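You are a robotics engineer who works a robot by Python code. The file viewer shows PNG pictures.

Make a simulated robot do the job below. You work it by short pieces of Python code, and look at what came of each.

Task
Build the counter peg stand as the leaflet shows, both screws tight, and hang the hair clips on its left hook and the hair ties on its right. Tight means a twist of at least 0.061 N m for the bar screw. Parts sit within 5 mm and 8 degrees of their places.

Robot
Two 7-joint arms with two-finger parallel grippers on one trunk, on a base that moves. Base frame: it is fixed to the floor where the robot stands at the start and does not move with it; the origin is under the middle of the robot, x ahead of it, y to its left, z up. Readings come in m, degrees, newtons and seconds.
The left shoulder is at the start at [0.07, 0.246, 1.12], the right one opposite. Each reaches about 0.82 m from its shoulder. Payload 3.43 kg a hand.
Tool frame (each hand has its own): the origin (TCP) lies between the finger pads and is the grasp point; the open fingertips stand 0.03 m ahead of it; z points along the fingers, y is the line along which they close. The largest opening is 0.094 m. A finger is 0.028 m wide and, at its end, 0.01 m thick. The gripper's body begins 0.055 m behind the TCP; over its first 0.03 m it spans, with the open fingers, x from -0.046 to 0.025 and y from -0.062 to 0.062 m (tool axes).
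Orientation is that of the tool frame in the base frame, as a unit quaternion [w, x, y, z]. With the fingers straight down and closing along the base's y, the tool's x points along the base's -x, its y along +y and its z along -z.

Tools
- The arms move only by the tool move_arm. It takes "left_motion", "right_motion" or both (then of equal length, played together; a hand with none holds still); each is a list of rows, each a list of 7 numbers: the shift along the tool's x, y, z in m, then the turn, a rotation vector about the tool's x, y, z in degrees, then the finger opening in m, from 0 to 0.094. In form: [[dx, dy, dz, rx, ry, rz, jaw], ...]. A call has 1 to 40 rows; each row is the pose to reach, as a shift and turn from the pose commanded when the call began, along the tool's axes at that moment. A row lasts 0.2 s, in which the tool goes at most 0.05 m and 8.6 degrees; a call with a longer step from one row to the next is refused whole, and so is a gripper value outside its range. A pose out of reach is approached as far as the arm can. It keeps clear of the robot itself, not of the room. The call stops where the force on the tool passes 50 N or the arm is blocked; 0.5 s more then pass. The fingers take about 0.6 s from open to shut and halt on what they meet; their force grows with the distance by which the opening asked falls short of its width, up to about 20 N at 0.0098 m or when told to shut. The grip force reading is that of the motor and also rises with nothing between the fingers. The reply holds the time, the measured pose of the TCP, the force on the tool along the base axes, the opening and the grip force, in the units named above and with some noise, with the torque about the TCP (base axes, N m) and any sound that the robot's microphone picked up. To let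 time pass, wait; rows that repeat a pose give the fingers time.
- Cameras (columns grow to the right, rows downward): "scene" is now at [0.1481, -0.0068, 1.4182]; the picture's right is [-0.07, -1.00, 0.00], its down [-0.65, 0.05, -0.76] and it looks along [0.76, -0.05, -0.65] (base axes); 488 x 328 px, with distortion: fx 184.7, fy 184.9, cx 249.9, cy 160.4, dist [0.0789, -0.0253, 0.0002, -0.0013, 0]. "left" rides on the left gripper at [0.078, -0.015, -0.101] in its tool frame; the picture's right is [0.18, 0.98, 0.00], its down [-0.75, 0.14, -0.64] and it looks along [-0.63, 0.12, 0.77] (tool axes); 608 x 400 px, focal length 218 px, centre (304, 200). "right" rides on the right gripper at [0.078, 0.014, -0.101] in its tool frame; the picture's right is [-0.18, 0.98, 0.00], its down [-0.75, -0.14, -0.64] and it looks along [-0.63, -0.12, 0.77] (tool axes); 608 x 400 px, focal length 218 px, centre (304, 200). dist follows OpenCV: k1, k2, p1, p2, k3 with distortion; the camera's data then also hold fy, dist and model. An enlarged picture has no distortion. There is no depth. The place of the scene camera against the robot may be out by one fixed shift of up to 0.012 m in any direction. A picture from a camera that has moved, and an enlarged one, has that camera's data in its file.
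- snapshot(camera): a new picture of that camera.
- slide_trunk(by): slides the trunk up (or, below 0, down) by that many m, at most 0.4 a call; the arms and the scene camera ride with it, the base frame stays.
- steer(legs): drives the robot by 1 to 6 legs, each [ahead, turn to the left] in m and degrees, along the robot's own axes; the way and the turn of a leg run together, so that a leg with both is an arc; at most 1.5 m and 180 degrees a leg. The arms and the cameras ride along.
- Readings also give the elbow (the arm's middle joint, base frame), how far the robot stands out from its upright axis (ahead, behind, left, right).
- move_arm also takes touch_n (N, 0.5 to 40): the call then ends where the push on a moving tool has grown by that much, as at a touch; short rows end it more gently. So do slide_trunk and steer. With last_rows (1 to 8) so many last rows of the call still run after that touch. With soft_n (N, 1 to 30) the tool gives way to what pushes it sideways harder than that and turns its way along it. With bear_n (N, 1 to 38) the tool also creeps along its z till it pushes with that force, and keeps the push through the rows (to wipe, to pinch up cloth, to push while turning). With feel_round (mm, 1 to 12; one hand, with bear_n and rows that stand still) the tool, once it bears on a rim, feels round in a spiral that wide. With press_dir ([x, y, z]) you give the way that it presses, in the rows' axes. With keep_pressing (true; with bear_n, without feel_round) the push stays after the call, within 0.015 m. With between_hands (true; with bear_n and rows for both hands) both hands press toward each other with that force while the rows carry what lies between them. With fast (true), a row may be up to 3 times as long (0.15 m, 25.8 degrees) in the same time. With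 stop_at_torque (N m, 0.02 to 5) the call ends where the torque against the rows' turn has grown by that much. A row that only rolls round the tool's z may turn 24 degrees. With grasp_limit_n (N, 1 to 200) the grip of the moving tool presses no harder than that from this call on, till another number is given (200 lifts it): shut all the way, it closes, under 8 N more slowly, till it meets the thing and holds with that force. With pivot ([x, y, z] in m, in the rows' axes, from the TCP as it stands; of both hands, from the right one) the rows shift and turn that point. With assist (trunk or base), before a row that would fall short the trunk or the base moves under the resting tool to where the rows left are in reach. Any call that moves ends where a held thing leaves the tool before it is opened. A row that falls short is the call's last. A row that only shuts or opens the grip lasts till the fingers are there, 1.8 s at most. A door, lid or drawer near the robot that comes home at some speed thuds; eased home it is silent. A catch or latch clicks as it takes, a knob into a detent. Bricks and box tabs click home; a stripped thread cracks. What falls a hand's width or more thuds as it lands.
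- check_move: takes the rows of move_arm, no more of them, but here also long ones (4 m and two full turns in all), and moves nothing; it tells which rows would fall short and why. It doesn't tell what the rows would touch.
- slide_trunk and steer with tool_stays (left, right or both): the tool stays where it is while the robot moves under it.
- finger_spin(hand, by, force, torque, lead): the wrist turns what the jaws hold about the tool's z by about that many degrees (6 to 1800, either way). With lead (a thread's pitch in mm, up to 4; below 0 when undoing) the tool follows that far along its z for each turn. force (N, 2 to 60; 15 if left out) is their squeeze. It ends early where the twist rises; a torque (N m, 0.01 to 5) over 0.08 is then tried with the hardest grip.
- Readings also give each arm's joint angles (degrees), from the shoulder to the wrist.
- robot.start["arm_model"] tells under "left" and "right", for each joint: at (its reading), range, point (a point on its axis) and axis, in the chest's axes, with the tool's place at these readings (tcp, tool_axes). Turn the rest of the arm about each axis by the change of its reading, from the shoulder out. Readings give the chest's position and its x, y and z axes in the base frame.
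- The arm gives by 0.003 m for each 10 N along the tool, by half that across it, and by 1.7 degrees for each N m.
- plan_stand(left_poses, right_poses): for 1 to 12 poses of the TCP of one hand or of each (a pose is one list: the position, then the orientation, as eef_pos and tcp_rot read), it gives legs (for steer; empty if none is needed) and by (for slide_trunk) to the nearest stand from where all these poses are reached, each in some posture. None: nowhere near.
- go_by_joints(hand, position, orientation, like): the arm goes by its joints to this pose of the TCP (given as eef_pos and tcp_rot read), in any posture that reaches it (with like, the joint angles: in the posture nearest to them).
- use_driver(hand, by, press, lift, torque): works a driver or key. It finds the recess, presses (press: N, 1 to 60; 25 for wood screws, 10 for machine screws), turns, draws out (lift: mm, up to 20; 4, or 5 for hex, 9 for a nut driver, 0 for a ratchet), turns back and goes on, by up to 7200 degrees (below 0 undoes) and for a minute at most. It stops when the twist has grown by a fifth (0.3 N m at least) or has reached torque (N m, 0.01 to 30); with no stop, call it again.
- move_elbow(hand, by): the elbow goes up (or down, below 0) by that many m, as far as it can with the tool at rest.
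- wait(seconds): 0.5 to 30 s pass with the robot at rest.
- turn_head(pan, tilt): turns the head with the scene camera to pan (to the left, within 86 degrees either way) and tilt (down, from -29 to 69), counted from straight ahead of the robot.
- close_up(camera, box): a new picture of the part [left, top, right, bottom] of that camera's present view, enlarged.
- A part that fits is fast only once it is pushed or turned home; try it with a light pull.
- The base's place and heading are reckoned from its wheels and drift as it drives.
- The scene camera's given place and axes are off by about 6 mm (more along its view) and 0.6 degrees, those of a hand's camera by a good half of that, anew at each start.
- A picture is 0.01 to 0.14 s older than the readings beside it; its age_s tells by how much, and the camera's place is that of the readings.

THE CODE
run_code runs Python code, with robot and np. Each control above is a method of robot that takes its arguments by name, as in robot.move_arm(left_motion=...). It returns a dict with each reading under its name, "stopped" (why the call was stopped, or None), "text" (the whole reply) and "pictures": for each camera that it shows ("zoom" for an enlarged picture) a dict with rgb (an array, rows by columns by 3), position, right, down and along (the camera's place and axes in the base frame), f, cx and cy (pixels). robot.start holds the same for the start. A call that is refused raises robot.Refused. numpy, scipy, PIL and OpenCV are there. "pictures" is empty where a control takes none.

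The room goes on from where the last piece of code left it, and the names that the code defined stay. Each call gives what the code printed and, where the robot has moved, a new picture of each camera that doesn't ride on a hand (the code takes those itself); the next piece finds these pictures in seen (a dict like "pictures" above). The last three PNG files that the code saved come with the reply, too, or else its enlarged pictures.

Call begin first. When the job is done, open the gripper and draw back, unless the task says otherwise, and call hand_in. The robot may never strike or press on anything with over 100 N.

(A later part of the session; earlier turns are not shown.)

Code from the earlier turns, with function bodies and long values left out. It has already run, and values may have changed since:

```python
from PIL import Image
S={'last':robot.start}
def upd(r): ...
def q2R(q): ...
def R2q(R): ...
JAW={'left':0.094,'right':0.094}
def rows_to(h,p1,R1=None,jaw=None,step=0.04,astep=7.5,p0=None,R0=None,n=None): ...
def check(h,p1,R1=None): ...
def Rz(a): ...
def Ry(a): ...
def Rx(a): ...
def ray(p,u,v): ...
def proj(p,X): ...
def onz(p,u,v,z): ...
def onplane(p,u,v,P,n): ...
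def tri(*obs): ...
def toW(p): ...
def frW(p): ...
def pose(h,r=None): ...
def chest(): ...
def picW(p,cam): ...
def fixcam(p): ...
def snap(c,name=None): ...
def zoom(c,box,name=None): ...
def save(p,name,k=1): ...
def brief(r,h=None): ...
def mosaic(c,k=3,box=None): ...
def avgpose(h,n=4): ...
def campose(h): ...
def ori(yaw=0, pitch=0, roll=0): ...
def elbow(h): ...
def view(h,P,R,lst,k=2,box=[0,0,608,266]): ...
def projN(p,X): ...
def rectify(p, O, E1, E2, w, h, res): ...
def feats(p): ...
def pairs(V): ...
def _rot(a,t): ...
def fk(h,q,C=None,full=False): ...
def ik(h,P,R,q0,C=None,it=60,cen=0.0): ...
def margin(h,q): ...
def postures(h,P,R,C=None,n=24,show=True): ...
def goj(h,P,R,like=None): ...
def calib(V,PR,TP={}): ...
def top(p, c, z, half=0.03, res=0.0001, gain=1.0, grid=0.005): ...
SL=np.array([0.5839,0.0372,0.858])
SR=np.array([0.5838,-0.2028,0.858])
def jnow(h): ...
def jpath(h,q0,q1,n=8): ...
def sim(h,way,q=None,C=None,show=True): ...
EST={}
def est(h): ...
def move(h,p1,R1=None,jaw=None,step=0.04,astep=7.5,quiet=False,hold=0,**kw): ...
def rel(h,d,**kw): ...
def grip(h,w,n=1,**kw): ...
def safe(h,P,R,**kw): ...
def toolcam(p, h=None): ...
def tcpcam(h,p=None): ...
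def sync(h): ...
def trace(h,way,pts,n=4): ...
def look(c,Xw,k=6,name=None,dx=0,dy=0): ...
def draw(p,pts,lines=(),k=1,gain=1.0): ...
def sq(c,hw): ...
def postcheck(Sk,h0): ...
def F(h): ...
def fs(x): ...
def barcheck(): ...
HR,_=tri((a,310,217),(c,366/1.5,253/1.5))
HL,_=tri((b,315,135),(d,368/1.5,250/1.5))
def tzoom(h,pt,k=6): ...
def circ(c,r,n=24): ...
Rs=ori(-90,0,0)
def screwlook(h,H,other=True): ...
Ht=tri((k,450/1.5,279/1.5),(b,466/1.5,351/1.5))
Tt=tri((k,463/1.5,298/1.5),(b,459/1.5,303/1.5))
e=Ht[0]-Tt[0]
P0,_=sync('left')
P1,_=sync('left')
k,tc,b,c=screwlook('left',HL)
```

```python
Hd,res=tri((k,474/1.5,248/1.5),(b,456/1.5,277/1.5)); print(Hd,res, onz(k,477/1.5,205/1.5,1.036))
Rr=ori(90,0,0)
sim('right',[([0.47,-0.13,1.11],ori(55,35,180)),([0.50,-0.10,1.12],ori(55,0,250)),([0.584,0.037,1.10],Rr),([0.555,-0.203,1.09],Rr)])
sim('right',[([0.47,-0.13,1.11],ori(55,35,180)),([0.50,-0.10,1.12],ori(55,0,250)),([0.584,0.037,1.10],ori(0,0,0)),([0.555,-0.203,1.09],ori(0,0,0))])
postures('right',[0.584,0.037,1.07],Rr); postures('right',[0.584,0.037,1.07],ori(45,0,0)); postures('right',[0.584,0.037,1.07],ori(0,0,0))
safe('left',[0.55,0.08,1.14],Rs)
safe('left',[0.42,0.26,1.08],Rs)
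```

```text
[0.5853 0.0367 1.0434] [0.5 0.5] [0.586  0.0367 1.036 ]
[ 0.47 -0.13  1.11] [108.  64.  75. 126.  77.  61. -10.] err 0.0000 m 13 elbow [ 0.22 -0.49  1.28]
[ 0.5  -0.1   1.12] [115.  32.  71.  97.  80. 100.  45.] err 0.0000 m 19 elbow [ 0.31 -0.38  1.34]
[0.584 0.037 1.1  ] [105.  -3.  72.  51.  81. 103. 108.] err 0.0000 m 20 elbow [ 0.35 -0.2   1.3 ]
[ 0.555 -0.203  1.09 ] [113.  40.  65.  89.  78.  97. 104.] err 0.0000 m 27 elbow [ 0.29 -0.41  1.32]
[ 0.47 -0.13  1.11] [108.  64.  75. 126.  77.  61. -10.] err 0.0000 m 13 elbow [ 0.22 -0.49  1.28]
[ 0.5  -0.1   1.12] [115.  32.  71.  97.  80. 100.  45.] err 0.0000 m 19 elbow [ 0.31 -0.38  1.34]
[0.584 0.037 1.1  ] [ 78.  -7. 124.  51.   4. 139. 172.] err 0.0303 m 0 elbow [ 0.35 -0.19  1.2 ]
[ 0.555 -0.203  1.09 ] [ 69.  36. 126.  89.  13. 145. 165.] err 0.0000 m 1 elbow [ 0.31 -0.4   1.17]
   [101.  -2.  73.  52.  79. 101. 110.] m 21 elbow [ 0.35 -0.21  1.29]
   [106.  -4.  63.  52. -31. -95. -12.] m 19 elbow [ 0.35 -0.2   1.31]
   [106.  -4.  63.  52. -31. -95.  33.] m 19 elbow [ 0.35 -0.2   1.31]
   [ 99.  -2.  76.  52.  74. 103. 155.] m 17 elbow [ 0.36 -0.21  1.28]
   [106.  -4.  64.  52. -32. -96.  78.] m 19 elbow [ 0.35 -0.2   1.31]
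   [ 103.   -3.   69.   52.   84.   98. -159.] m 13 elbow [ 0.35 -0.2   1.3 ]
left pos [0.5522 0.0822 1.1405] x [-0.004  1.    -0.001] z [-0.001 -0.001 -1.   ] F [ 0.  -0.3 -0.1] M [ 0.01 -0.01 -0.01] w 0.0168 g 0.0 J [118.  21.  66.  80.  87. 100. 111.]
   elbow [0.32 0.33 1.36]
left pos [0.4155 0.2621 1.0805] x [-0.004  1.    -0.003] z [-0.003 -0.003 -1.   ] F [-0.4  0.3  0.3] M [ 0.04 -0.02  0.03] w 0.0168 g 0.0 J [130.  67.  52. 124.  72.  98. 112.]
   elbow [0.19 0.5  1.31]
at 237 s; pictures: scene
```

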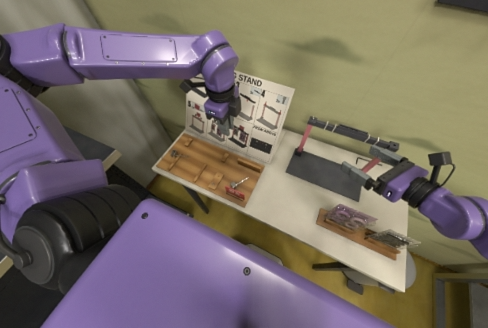

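```python
safe('right',[0.44,-0.13,1.12],ori(55,60,180),jaw=0.018)
out=postures('right',[0.42,-0.10,1.12],ori(90,0,0))
qb=[q for q in out if q[5]<0][0]
jpath('right',jnow('right'),qb)
```

```text
right pos [ 0.4402 -0.1294  1.1199] x [0.29  0.406 0.867] z [ 0.501  0.707 -0.499] F [-0.1  0.3  0.5] M [-0.05 -0.02  0.02] w 0.0181 g 0.0 J [ 98.  82.  77. 139.  74.  30.  -2.]
   elbow [ 0.14 -0.53  1.24]
   [130.  35.  60. 115. -36. -88.   3.] m 29 elbow [ 0.27 -0.39  1.39]
   [118.  39.  72. 115.  80.  98. 131.] m 29 elbow [ 0.29 -0.41  1.35]
   tcp [ 0.44 -0.13  1.12] cam [ 0.41 -0.16  1.25] wrist [ 0.34 -0.26  1.22] elbow [ 0.14 -0.53  1.24]
   tcp [ 0.47 -0.09  1.18] cam [ 0.39 -0.13  1.28] wrist [ 0.36 -0.24  1.23] elbow [ 0.17 -0.52  1.25]
   tcp [ 0.46 -0.05  1.23] cam [ 0.35 -0.11  1.29] wrist [ 0.38 -0.22  1.24] elbow [ 0.2  -0.51  1.27]
   tcp [ 0.42 -0.01  1.24] cam [ 0.32 -0.1   1.27] wrist [ 0.39 -0.2   1.25] elbow [ 0.22 -0.49  1.29]
   tcp [0.37 0.01 1.22] cam [ 0.3  -0.11  1.23] wrist [ 0.4  -0.18  1.27] elbow [ 0.24 -0.47  1.31]
   tcp [ 0.35 -0.    1.18] cam [ 0.32 -0.13  1.19] wrist [ 0.41 -0.15  1.28] elbow [ 0.26 -0.44  1.34]
   tcp [ 0.37 -0.04  1.13] cam [ 0.36 -0.17  1.19] wrist [ 0.42 -0.13  1.3 ] elbow [ 0.27 -0.42  1.36]
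   tcp [ 0.42 -0.1   1.12] cam [ 0.42 -0.19  1.22] wrist [ 0.42 -0.1   1.31] elbow [ 0.27 -0.39  1.39]
at 238 s; pictures: scene
```

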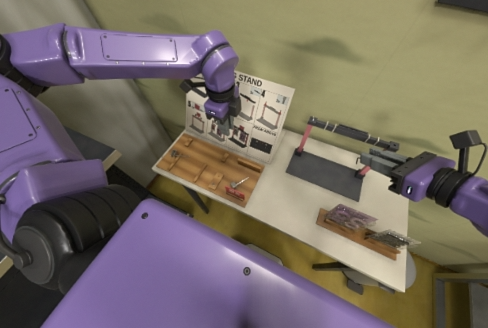

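```python
goj('right',[0.42,-0.10,1.12],Rr,qb)
safe('right',[0.54,0.02,1.11],Rr)
safe('right',[0.585,0.0367,1.09],Rr,step=0.02,hold=2); P,R=sync('right')
safe('left',[0.46,0.17,1.08],ori(-50,45,180-50),hold=1) if False else None
k,tc=tzoom('right',[0,0,0.04]); Image.fromarray(draw(k,[Hd],circ(Hd,0.00425),k=2,gain=1.6)).save('a.png')
```

```text
right pos [ 0.4209 -0.1002  1.1193] x [ 0.001 -1.    -0.001] z [-0.001  0.001 -1.   ] F [ 0.2  0.1 -0.4] M [-0.02  0.01 -0.03] w 0.0181 g 0.0 J [134.  33.  56. 115. -35. -84.   0.]
right pos [0.5358 0.0185 1.1057] x [-0.    -1.    -0.001] z [-0.004  0.001 -1.   ] F [ 0.1 -0.4  0.9] M [0.01 0.01 0.  ] w 0.0181 g 0.0 J [118.   4.  61.  72. -27. -91.  -7.]
   elbow [ 0.33 -0.24  1.36]
right pos [0.5873 0.0367 1.0917] x [ 0.001 -1.     0.004] z [ 0.004 -0.004 -1.   ] F [-0.9  0.2  0.5] M [ 0.02  0.01 -0.02] w 0.0181 g 0.1 J [110.  -6.  61.  50. -26. -97. -13.]
   elbow [ 0.34 -0.19  1.32]
sync [0.5873 0.0367 1.0917] [0.5877 0.0377 1.0941]
at 243 s; pictures: scene, a.png
```

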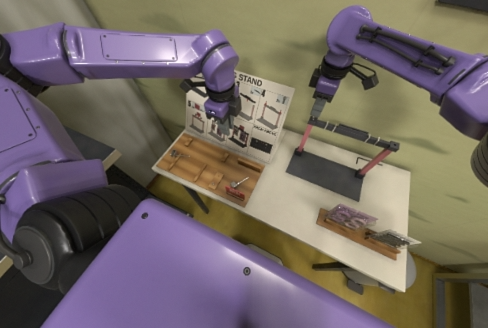

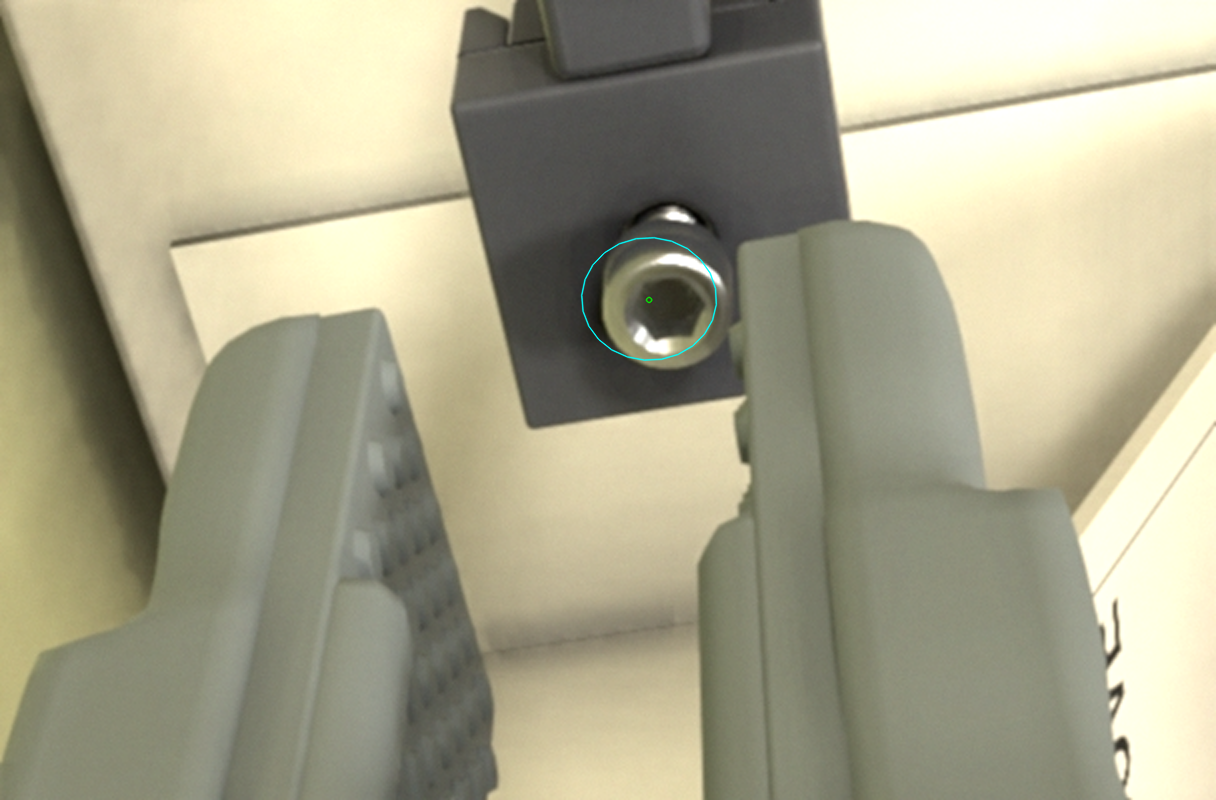

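```python
P,R=est('right'); dz=P[2]-1.0434
h_t=onz(tc,333,154,dz); print(h_t, np.linalg.norm(onz(tc,226,54,dz+0.0075)-onz(tc,411,21,dz+0.0075)))
d=R@h_t; rel('right',[d[0],d[1],-0.014],step=0.004,hold=1)
r=rel('right',[0,0,-0.016],step=0.001,touch_n=2.0); P,R=sync('right')
rel('right',[0,0,0.0032],step=0.002,hold=1); sync('right')
k,tc=tzoom('right',[0,0,0.028])
Image.fromarray(draw(tc,[[0,0,0.0255]],circ([0,0,0.0255],0.00425),k=2,gain=1.6)).save('a.png')
```

```text
[0.0007 0.0037 0.0495] 0.02330598680354655
right pos [0.5842 0.0385 1.0805] x [ 0.003 -1.     0.003] z [ 0.006 -0.003 -1.   ] F [-0.6 -0.4  0.4] M [ 0.04  0.02 -0.02] w 0.0181 g 0.0 J [109.  -5.  60.  52. -27. -94. -13.]
right pos [0.585  0.0366 1.0658] x [ 0.003 -1.     0.003] z [ 0.006 -0.003 -1.   ] F [-1.   0.5  0.3] M [-0.01 -0.01  0.01] w 0.0181 g 0.0 J [108.  -5.  59.  52. -28. -92. -14.]
STOPPED: stopped in row 17 (right hand): the force on the tool changed by as much as was asked; the commanded pose now lies on the row's line, as far along as the tool got
  > stopped in row 17 (right hand): the force on the tool changed by as much as was asked; the commanded pose now lies on the row's line, as far along as the tool got
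sync [0.585  0.0366 1.0658] [0.5854 0.0363 1.0668]
right pos [0.5838 0.037  1.0705] x [ 0.003 -1.     0.003] z [ 0.006 -0.003 -1.   ] F [-0.1 -0.5  0.3] M [ 0.02 -0.03  0.01] w 0.0181 g 0.1 J [108.  -5.  59.  52. -28. -93. -14.]
sync [0.5838 0.037  1.0705] [0.5845 0.0377 1.0702]
at 250 s; pictures: scene, a.png
```

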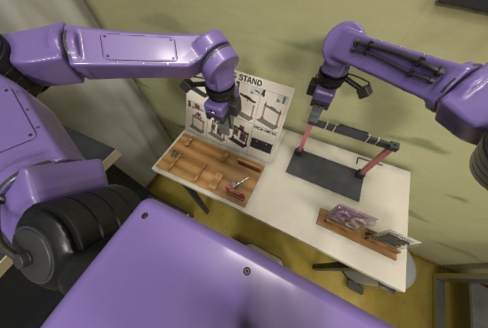

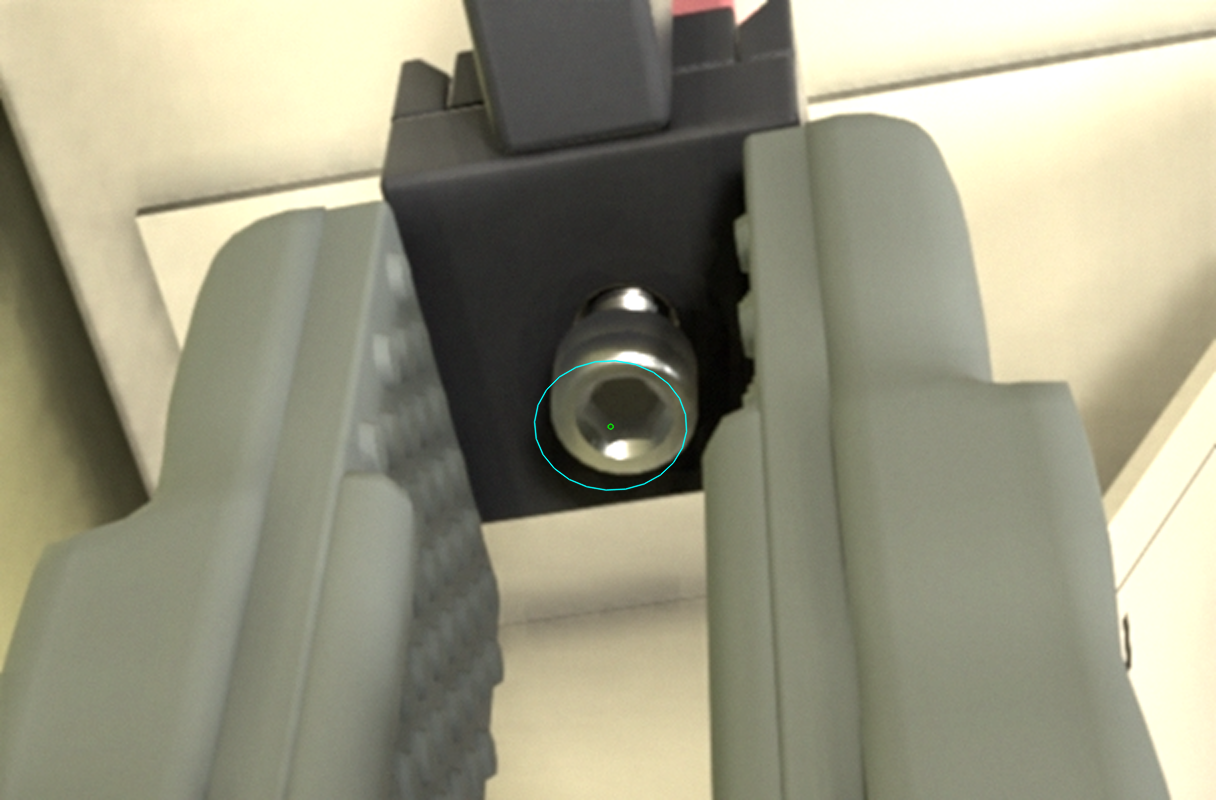

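```python
rel('right',[-0.0007,-0.0004,-0.0008],hold=1)
grip('right',0.0,grasp_limit_n=200)
k1,tc1=tzoom('right',[0,0,0.028])
r=rel('right',[0,0,0.014],step=0.001,touch_n=3); sync('right')
k2,tc2=tzoom('right',[0,0,0.028])
Image.fromarray(np.hstack([draw(t,[[0,0,0.0255],[0,0,0.042]],circ([0,0,0.0255],0.00425),gain=1.8) for t in [tc1,tc2]])).save('a.png')
```

```text
right pos [0.5841 0.0364 1.0694] x [ 0.003 -1.     0.003] z [ 0.006 -0.003 -1.   ] F [ 0.   0.  -0.4] M [-0.01 -0.04  0.05] w 0.0181 g 0.0 J [108.  -5.  59.  53. -28. -92. -14.]
right pos [0.5843 0.0365 1.0695] x [ 0.003 -1.     0.003] z [ 0.006 -0.003 -1.   ] F [0.2 0.3 0.5] M [ 0.   -0.02  0.01] w 0.0073 g 19.7 J [108.  -5.  59.  53. -28. -92. -14.]
right pos [0.584  0.0371 1.0824] x [ 0.003 -1.     0.003] z [ 0.006 -0.003 -1.   ] F [ 0.4  0.1 -2.3] M [-0.01  0.01  0.02] w 0.0074 g 20.1 J [110.  -5.  59.  52. -26. -94. -14.]
sync [0.584  0.0371 1.0824] [0.5844 0.0376 1.0827]
at 254 s; pictures: scene, a.png
```

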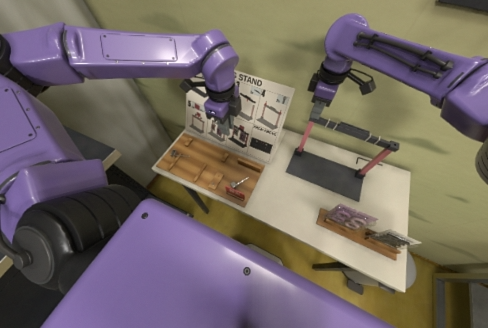

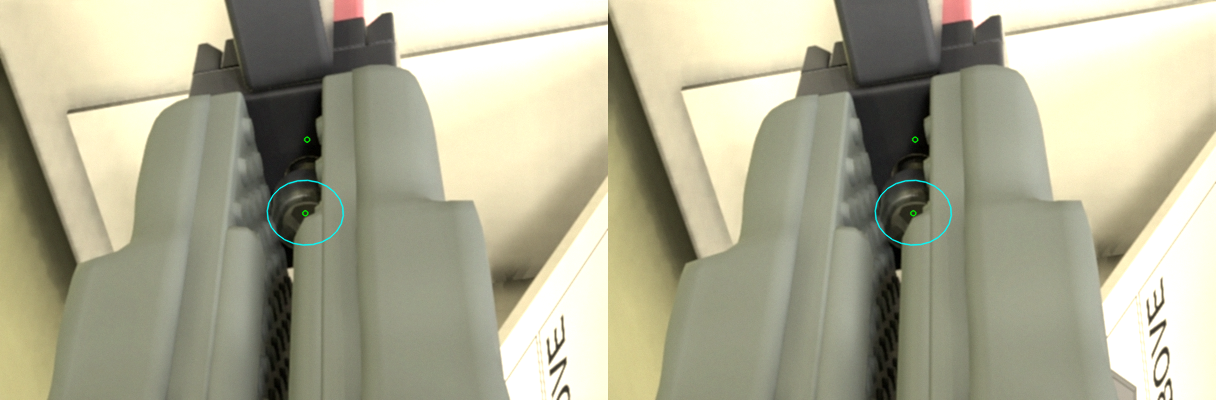

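```python
c=look('scene',[0.584,-0.08,0.93],k=3); Image.fromarray(draw(c,[HL,HR,SL,SR],k=2,gain=1.4)).save('a.png')
r=rel('right',[0,0,-0.016],step=0.001,touch_n=5); sync('right')
c=look('scene',[0.584,-0.08,0.93],k=3); Image.fromarray(draw(c,[HL,HR,SL,SR],k=2,gain=1.4)).save('b.png')
```

```text
right pos [0.5855 0.0368 1.0681] x [ 0.003 -1.     0.003] z [ 0.006 -0.003 -1.   ] F [-0.4 -0.6  1.4] M [-0.02  0.04  0.01] w 0.0074 g 20.0 J [109.  -5.  58.  52. -27. -92. -14.]
sync [0.5855 0.0368 1.0681] [0.586  0.0373 1.069 ]
at 258 s; pictures: scene, a.png, b.png
```

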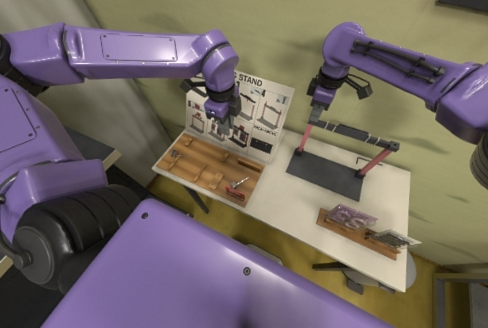

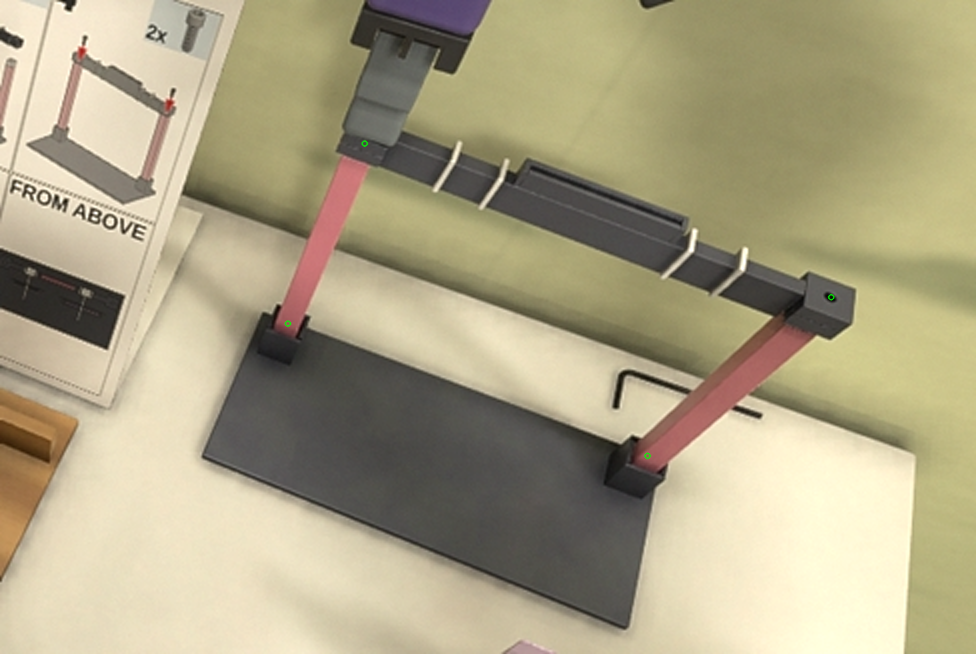

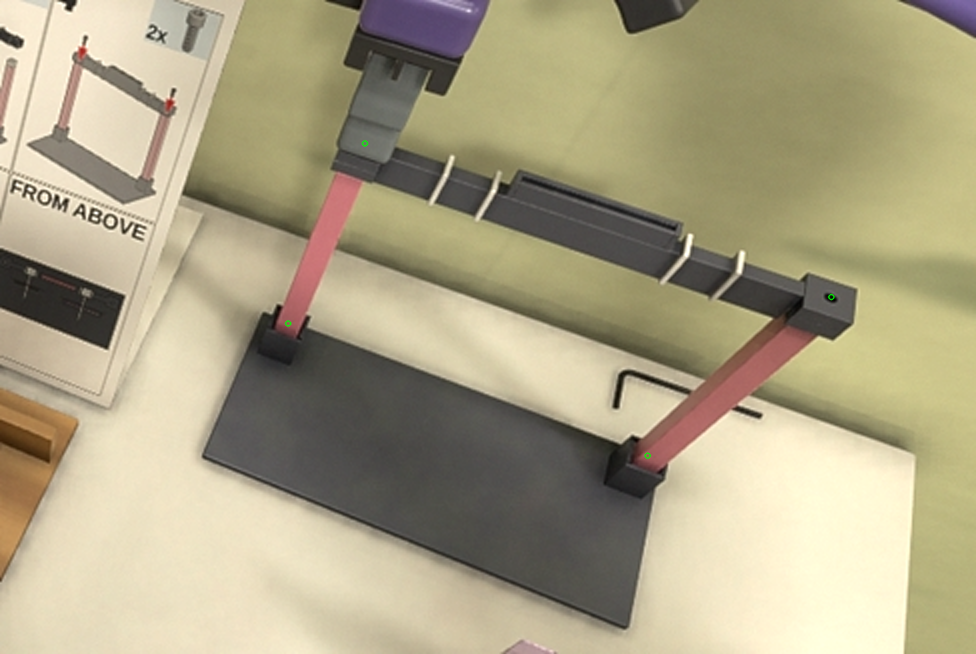

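```python
rel('right',[0,0,0.0003],quiet=True)
t=S['last']['time']
r=upd(robot.finger_spin(hand='right',by=60,lead=0.8,force=15)); brief(r,'right'); print(r['time']-t)
EST.clear()
k,tc=tzoom('right',[0,0,0.028])
Image.fromarray(draw(tc,[[0,0,0.0255]],circ([0,0,0.0255],0.00425),k=2,gain=1.6)).save('a.png')
```

```text
right pos [0.5848 0.0364 1.0673] x [-0.866 -0.5   -0.001] z [ 0.003 -0.003 -1.   ] F [ 0.4  0.5 -0.1] M [ 0.01  0.01 -0.02] w 0.0145 g 0.2 J [118. -15.  34.  52.  -1. -82.  32.]
  > fingers rolled: 60.0
  > strokes: 1
5.300000000000011
at 264 s; pictures: scene, a.png
```

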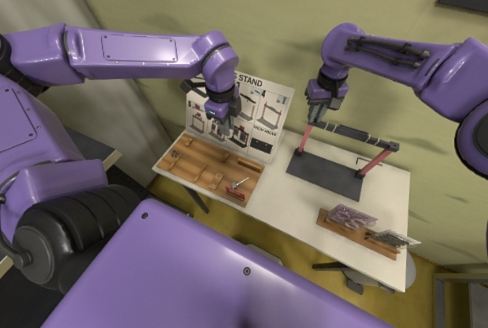

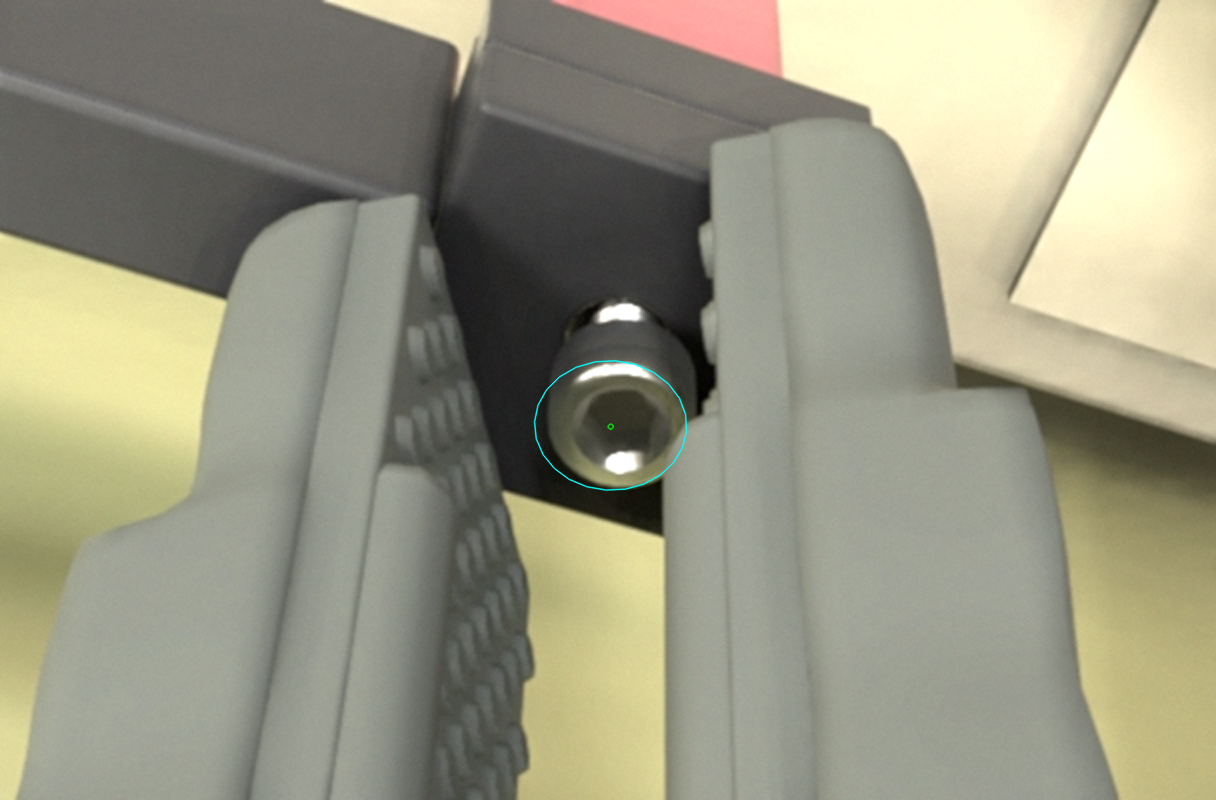

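```python
safe('left',[0.45,0.18,1.07],ori(-50,55,0),jaw=0.094,hold=1)
def side(H,h='left',name='b.png'):
    b=look(h,H+[0,0,0.003],k=6); u=proj(b,H+[0,0,0.003]); x0,y0=int(max(0,u[0]-120)),int(max(0,u[1]-80))
    im=draw(b,[],k=4,gain=1.5)[y0*4:y0*4+640,x0*4:x0*4+960]
    if np.array(b['down'])[2]>0: im=im[::-1,::-1]
    if name: Image.fromarray(im).save(name)
    return im
side(HL)
```

```text
left pos [0.4526 0.1804 1.069 ] x [-0.367  0.441 -0.819] z [ 0.526 -0.628 -0.574] F [ 0.1 -0.4  0.7] M [ 0.   -0.01  0.02] w 0.0939 g 0.1 J [114.  86.  54. 136.  74.  29. 174.]
   elbow [0.12 0.53 1.24]
at 266 s; pictures: scene, b.png
```

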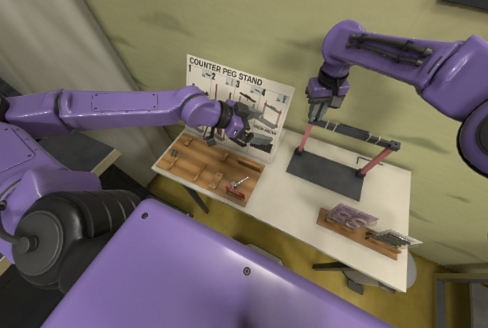

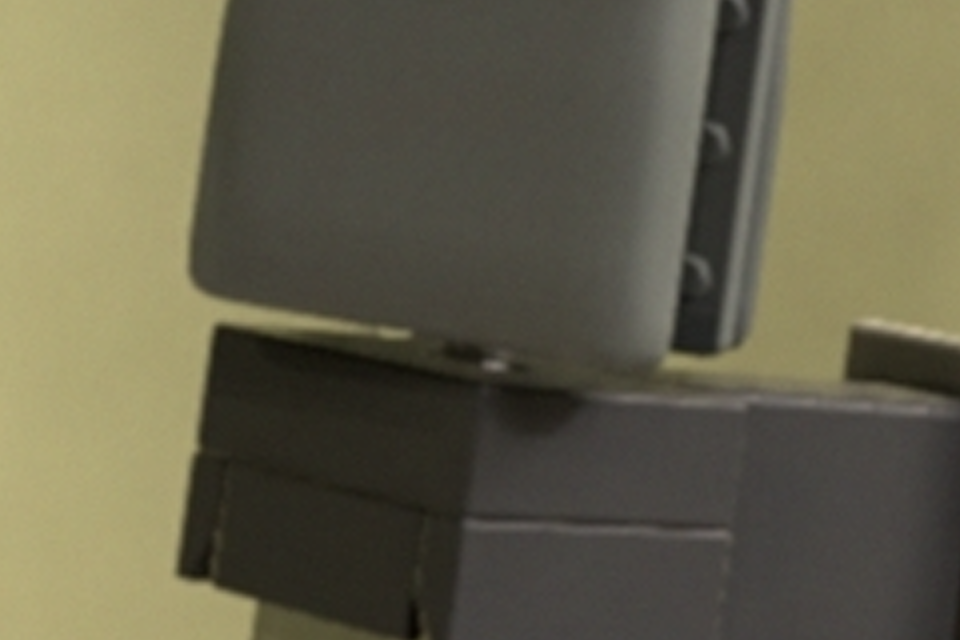

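```python
def roll(h,deg,dz=0.0,jaw=None,d=(0,0)):
    n=int(np.ceil(abs(deg)/20)); w=S['last'][h+'_width'] if jaw is None else jaw
    r=upd(robot.move_arm(**{h+'_motion':[[d[0]*(i+1)/n,d[1]*(i+1)/n,dz*(i+1)/n,0,0,deg*(i+1)/n,w] for i in range(n)]})); JAW[h]=w; EST.pop(h,None)
    if r['stopped']: print('STOP',r['stopped'])
    return r
def heading(h):
    R=pose(h)[1]; return np.degrees(np.arctan2(-R[1,0],-R[0,0]))
def stroke(h,by,**kw):
    r=upd(robot.finger_spin(hand=h,by=by,lead=0.8,**kw)); EST.pop(h,None)
    ex=[l for l in r['text'].split('\n') if not any(l.startswith(s) for s in ['left_','right_','time','trunk travel','robot x','stands out','chest','head pan','left joints allow','right joints allow'])]
    print(pose(h)[0],round(heading(h)),np.round(F(h),1),np.round(jnow(h)),ex,r['stopped']); return r
roll('right',-105,jaw=0.016); print(pose('right')[0],heading('right'),jnow('right'))
ims=[side(HL,name=None)]
for i in range(3):
    r=stroke('right',110,force=15)
    roll('right',heading('right')-135,dz=-0.00024,jaw=0.016)
print(pose('right')[0],heading('right'),jnow('right'))
ims.append(side(HL,name=None)); Image.fromarray(np.hstack(ims)).save('b.png')
k,tc=tzoom('right',[0,0,0.028])
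Image.fromarray(draw(tc,[[0,0,0.0255]],circ([0,0,0.0255],0.00425),k=1,gain=1.6)).save('a.png')
```

```text
[0.5845 0.037  1.0674] 134.97290966854428 [111.2  -6.7  53.5  52.6 -22.2 -89.9 -61.6]
[0.5831 0.0369 1.067 ] 25 [-0.8 -0.3  0.4] [120. -17.  30.  53.   4. -82.  35.] ['fingers rolled: 110.0', 'strokes: 3'] None
[0.5865 0.0375 1.0673] 25 [-0.2  0.1 -0.8] [120. -18.  29.  52.   5. -82.  35.] ['fingers rolled: 110.0', 'strokes: 3'] None
[0.5851 0.0389 1.0686] 25 [ 0.6 -0.3 -1.2] [121. -18.  28.  52.   7. -82.  34.] ['fingers rolled: 110.0', 'strokes: 3'] None
[0.5861 0.038  1.0694] 135.3331124764166 [112.5  -8.3  50.5  51.6 -18.4 -89.4 -63.5]
at 295 s; pictures: scene, b.png, a.png
```

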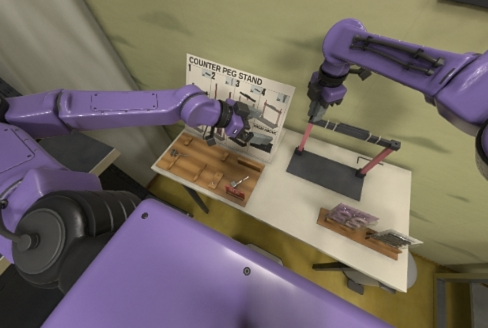

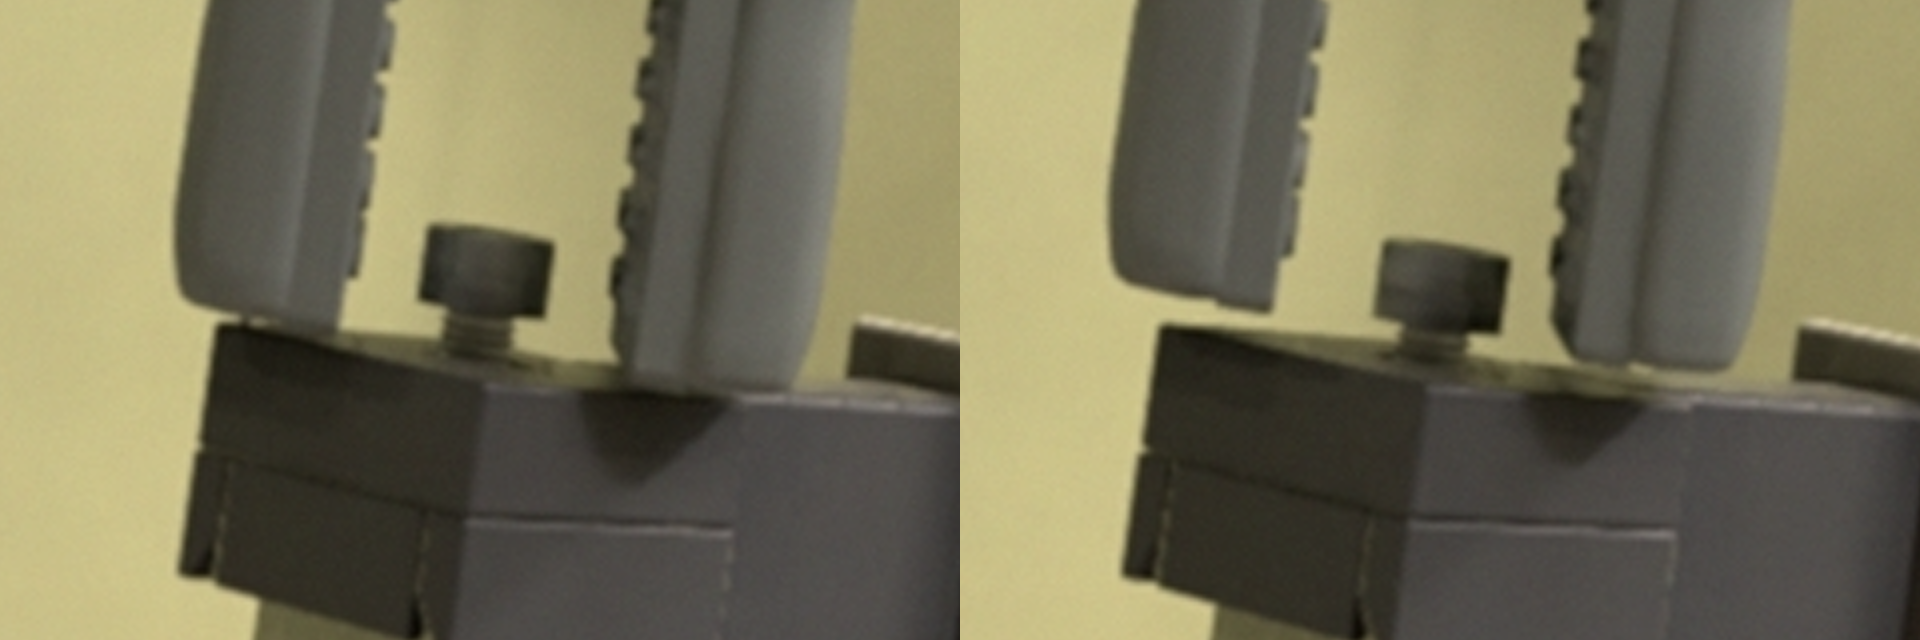

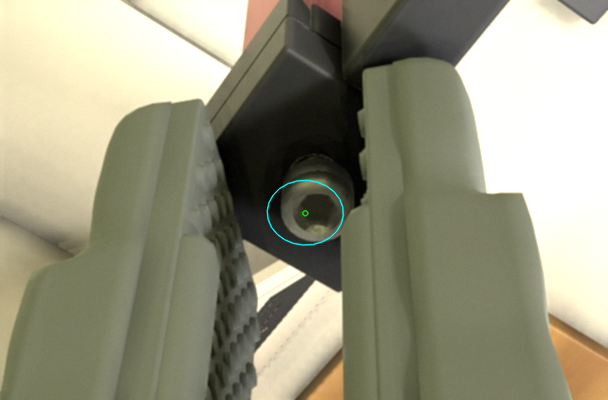

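```python
def tshift(h,d):
    w=S['last'][h+'_width']; r=upd(robot.move_arm(**{h+'_motion':[[*d,0,0,0,JAW[h]]]*2})); EST.pop(h,None); return r
tshift('right',[0,0.0012,0.0007])
ims=[]
for i in range(3):
    r=stroke('right',110,force=15,torque=0.1)
    roll('right',heading('right')-135,dz=0,jaw=0.016)
    if 'twist' in r['text'] or r['stopped']: break
print(pose('right')[0],heading('right'),jnow('right'))
side(HL)
k,tc=tzoom('right',[0,0,0.028])
Image.fromarray(draw(tc,[[0,0,0.0265]],circ([0,0,0.0265],0.00425),k=1,gain=1.6)).save('a.png')
```

```text
[0.5837 0.0364 1.067 ] 25 [ 0.  -0.4 -0.2] [121. -18.  28.  52.   8. -82.  34.] ['fingers rolled: 110.0', 'strokes: 3'] None
[0.5843 0.0374 1.0675] 25 [0.1 0.3 0.9] [121. -18.  27.  52.   8. -82.  34.] ['fingers rolled: 110.0', 'strokes: 3'] None
[0.5839 0.0354 1.0664] 25 [-1.1 -0.1 -0.1] [121. -18.  27.  53.   9. -81.  33.] ['fingers rolled: 110.0', 'strokes: 3'] None
[0.584 0.035 1.069] 134.97402134542673 [111.7  -7.2  52.2  52.4 -20.5 -90.  -62.2]
at 323 s; pictures: scene, b.png, a.png
```

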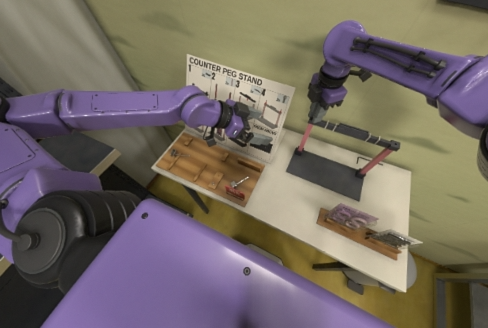

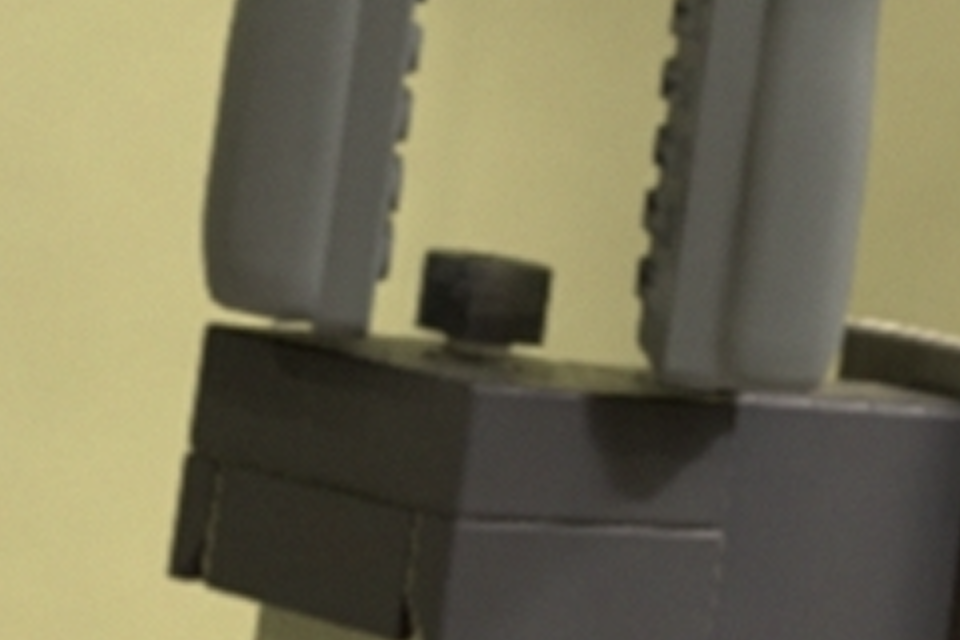

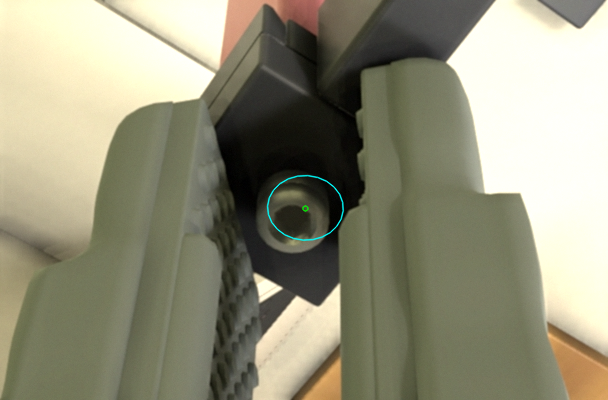

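```python
tshift('right',[-0.0012,-0.0012,0])
def toolview(h,z=0.0265,name=None):
    k,tc=tzoom(h,[0,0,0.028]); im=draw(tc,[[0,0,z]],circ([0,0,z],0.00425),k=1,gain=1.8)
    if name: Image.fromarray(im).save(name)
    return im
ims=[toolview('right')]
for i in range(2):
    r=stroke('right',110,force=15,torque=0.1)
    roll('right',heading('right')-135,dz=-0.0002,jaw=0.016)
    ims.append(toolview('right'))
    if 'twist' in r['text'] or r['stopped']: break
side(HL); Image.fromarray(np.hstack(ims)).save('a.png')
```

```text
[0.5834 0.0381 1.0667] 25 [-0.   0.2 -0.7] [120. -17.  29.  52.   6. -82.  35.] ['fingers rolled: 110.0', 'strokes: 3'] None
[0.5845 0.0346 1.0661] 25 [-0.4 -0.4  0.5] [121. -18.  28.  52.   7. -82.  34.] ['fingers rolled: 110.0', 'strokes: 3'] None
at 342 s; pictures: scene, b.png, a.png
```

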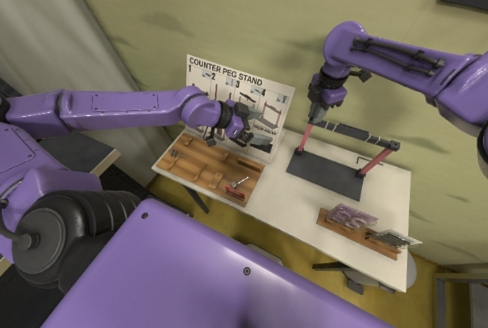

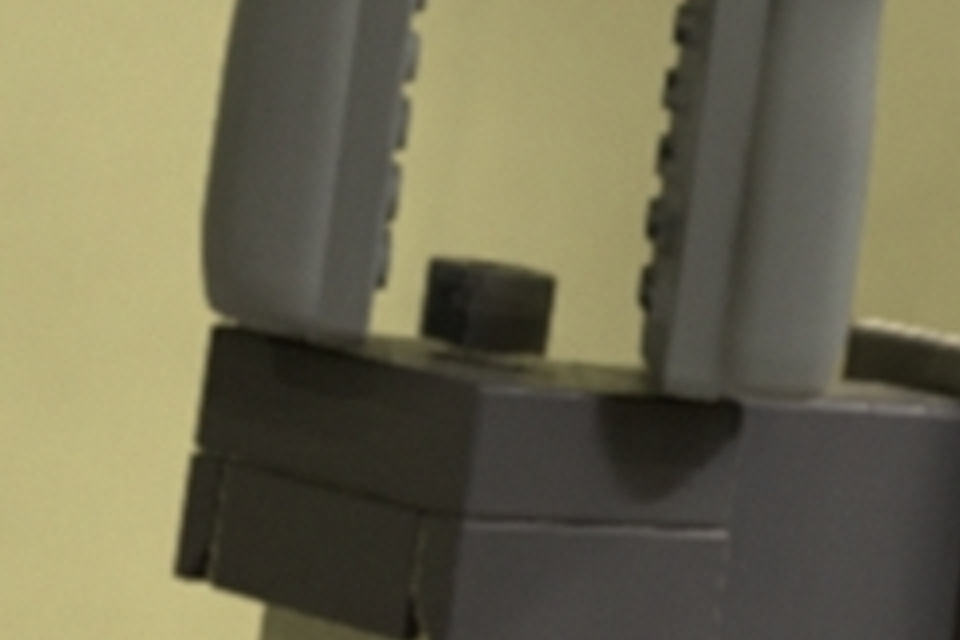

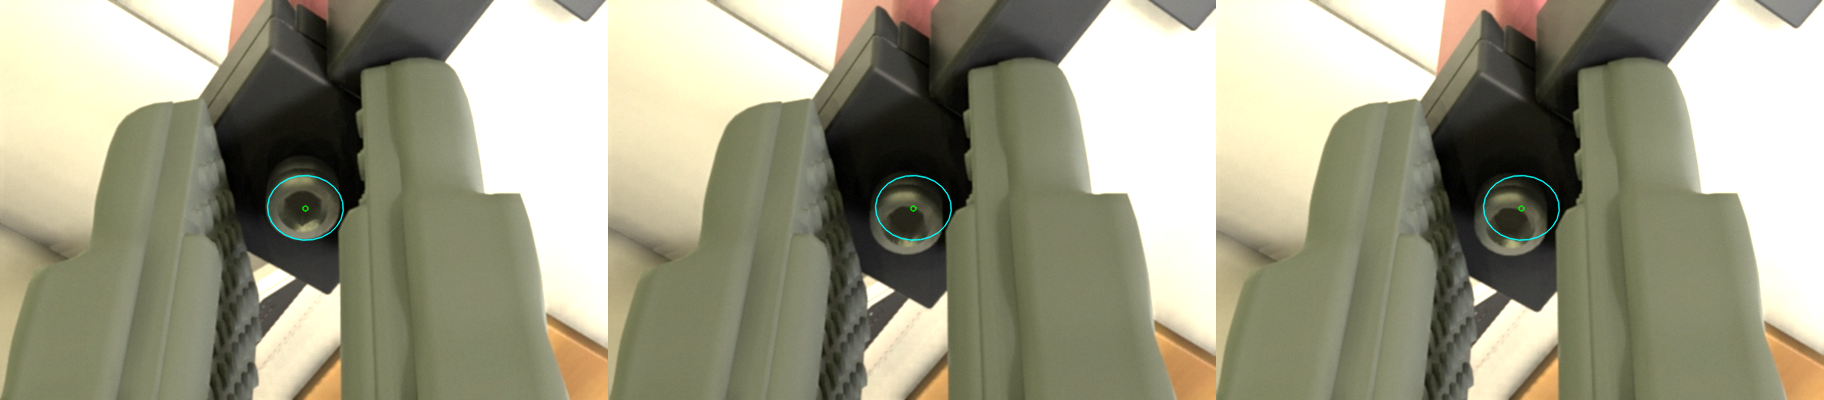

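```python
tshift('right',[-0.0005,-0.0005,-0.0007])
ims=[toolview('right')]
for i in range(2):
    r=stroke('right',110,force=15,torque=0.1)
    roll('right',heading('right')-135,dz=-0.0002,jaw=0.016)
    ims.append(toolview('right'))
    if 'twist' in r['text'] or r['stopped']: break
side(HL); Image.fromarray(np.hstack(ims)).save('a.png')
```

```text
[0.5832 0.0352 1.0672] 25 [-0.   0.3 -1.2] [122. -18.  27.  54.   8. -80.  33.] ['fingers rolled: 110.0', 'strokes: 3'] None
[0.5828 0.0345 1.0677] 25 [ 0.2 -0.1  0.7] [122. -18.  27.  54.   8. -80.  32.] ['fingers rolled: 110.0', 'strokes: 3'] None
at 360 s; pictures: scene, b.png, a.png
```

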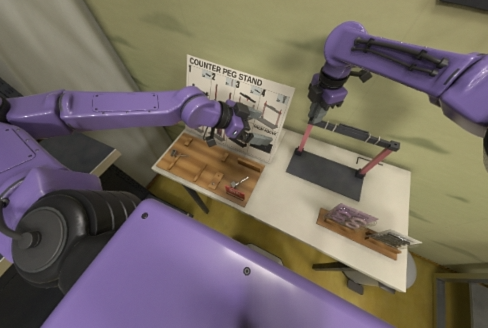

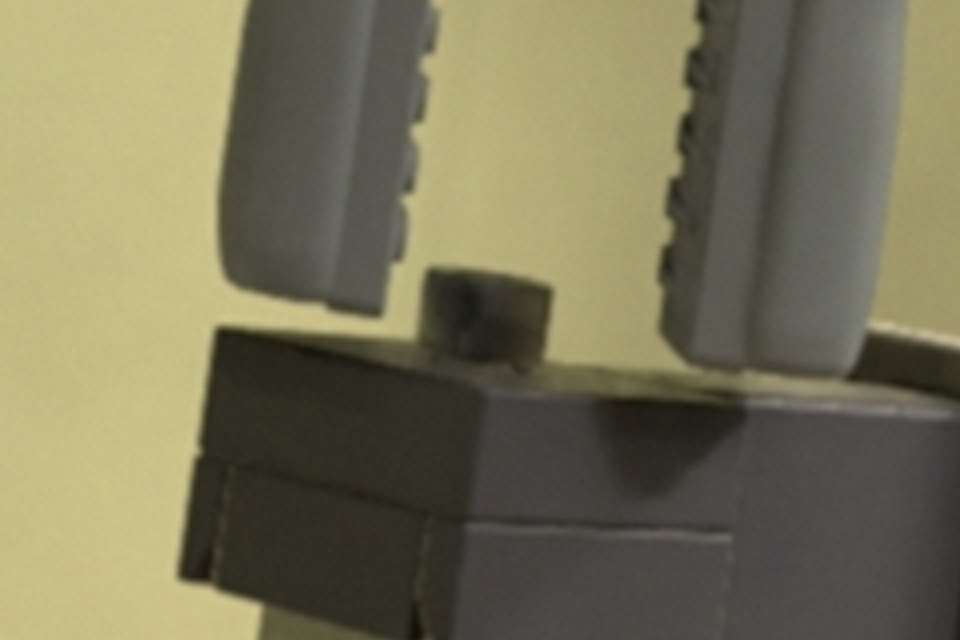

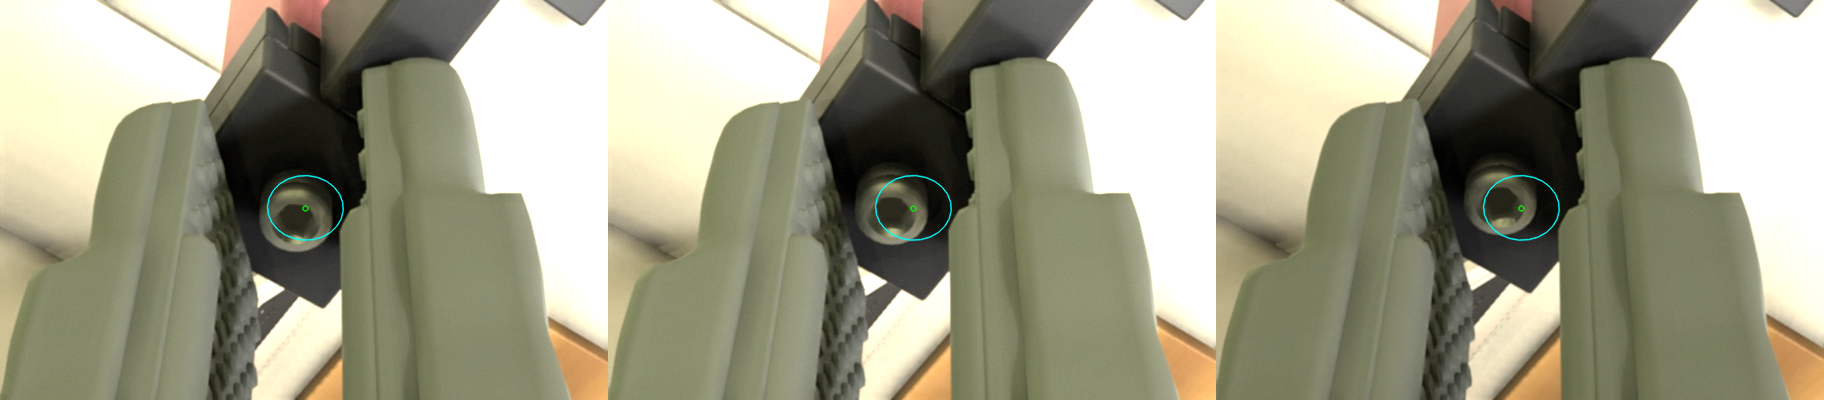

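```python
tshift('right',[0,-0.0023,0.0007])
ims=[toolview('right')]
r=stroke('right',110,force=15,torque=0.1)
roll('right',heading('right')-135,dz=-0.0001,jaw=0.016)
ims.append(toolview('right'))
side(HL); Image.fromarray(np.hstack(ims)).save('a.png')
```

```text
[0.5837 0.038  1.0668] 25 [ 0.8 -1.6 -0.4] [121. -18.  27.  53.   8. -80.  33.] ['fingers rolled: 110.0', 'strokes: 3'] None
at 370 s; pictures: scene, b.png, a.png
```

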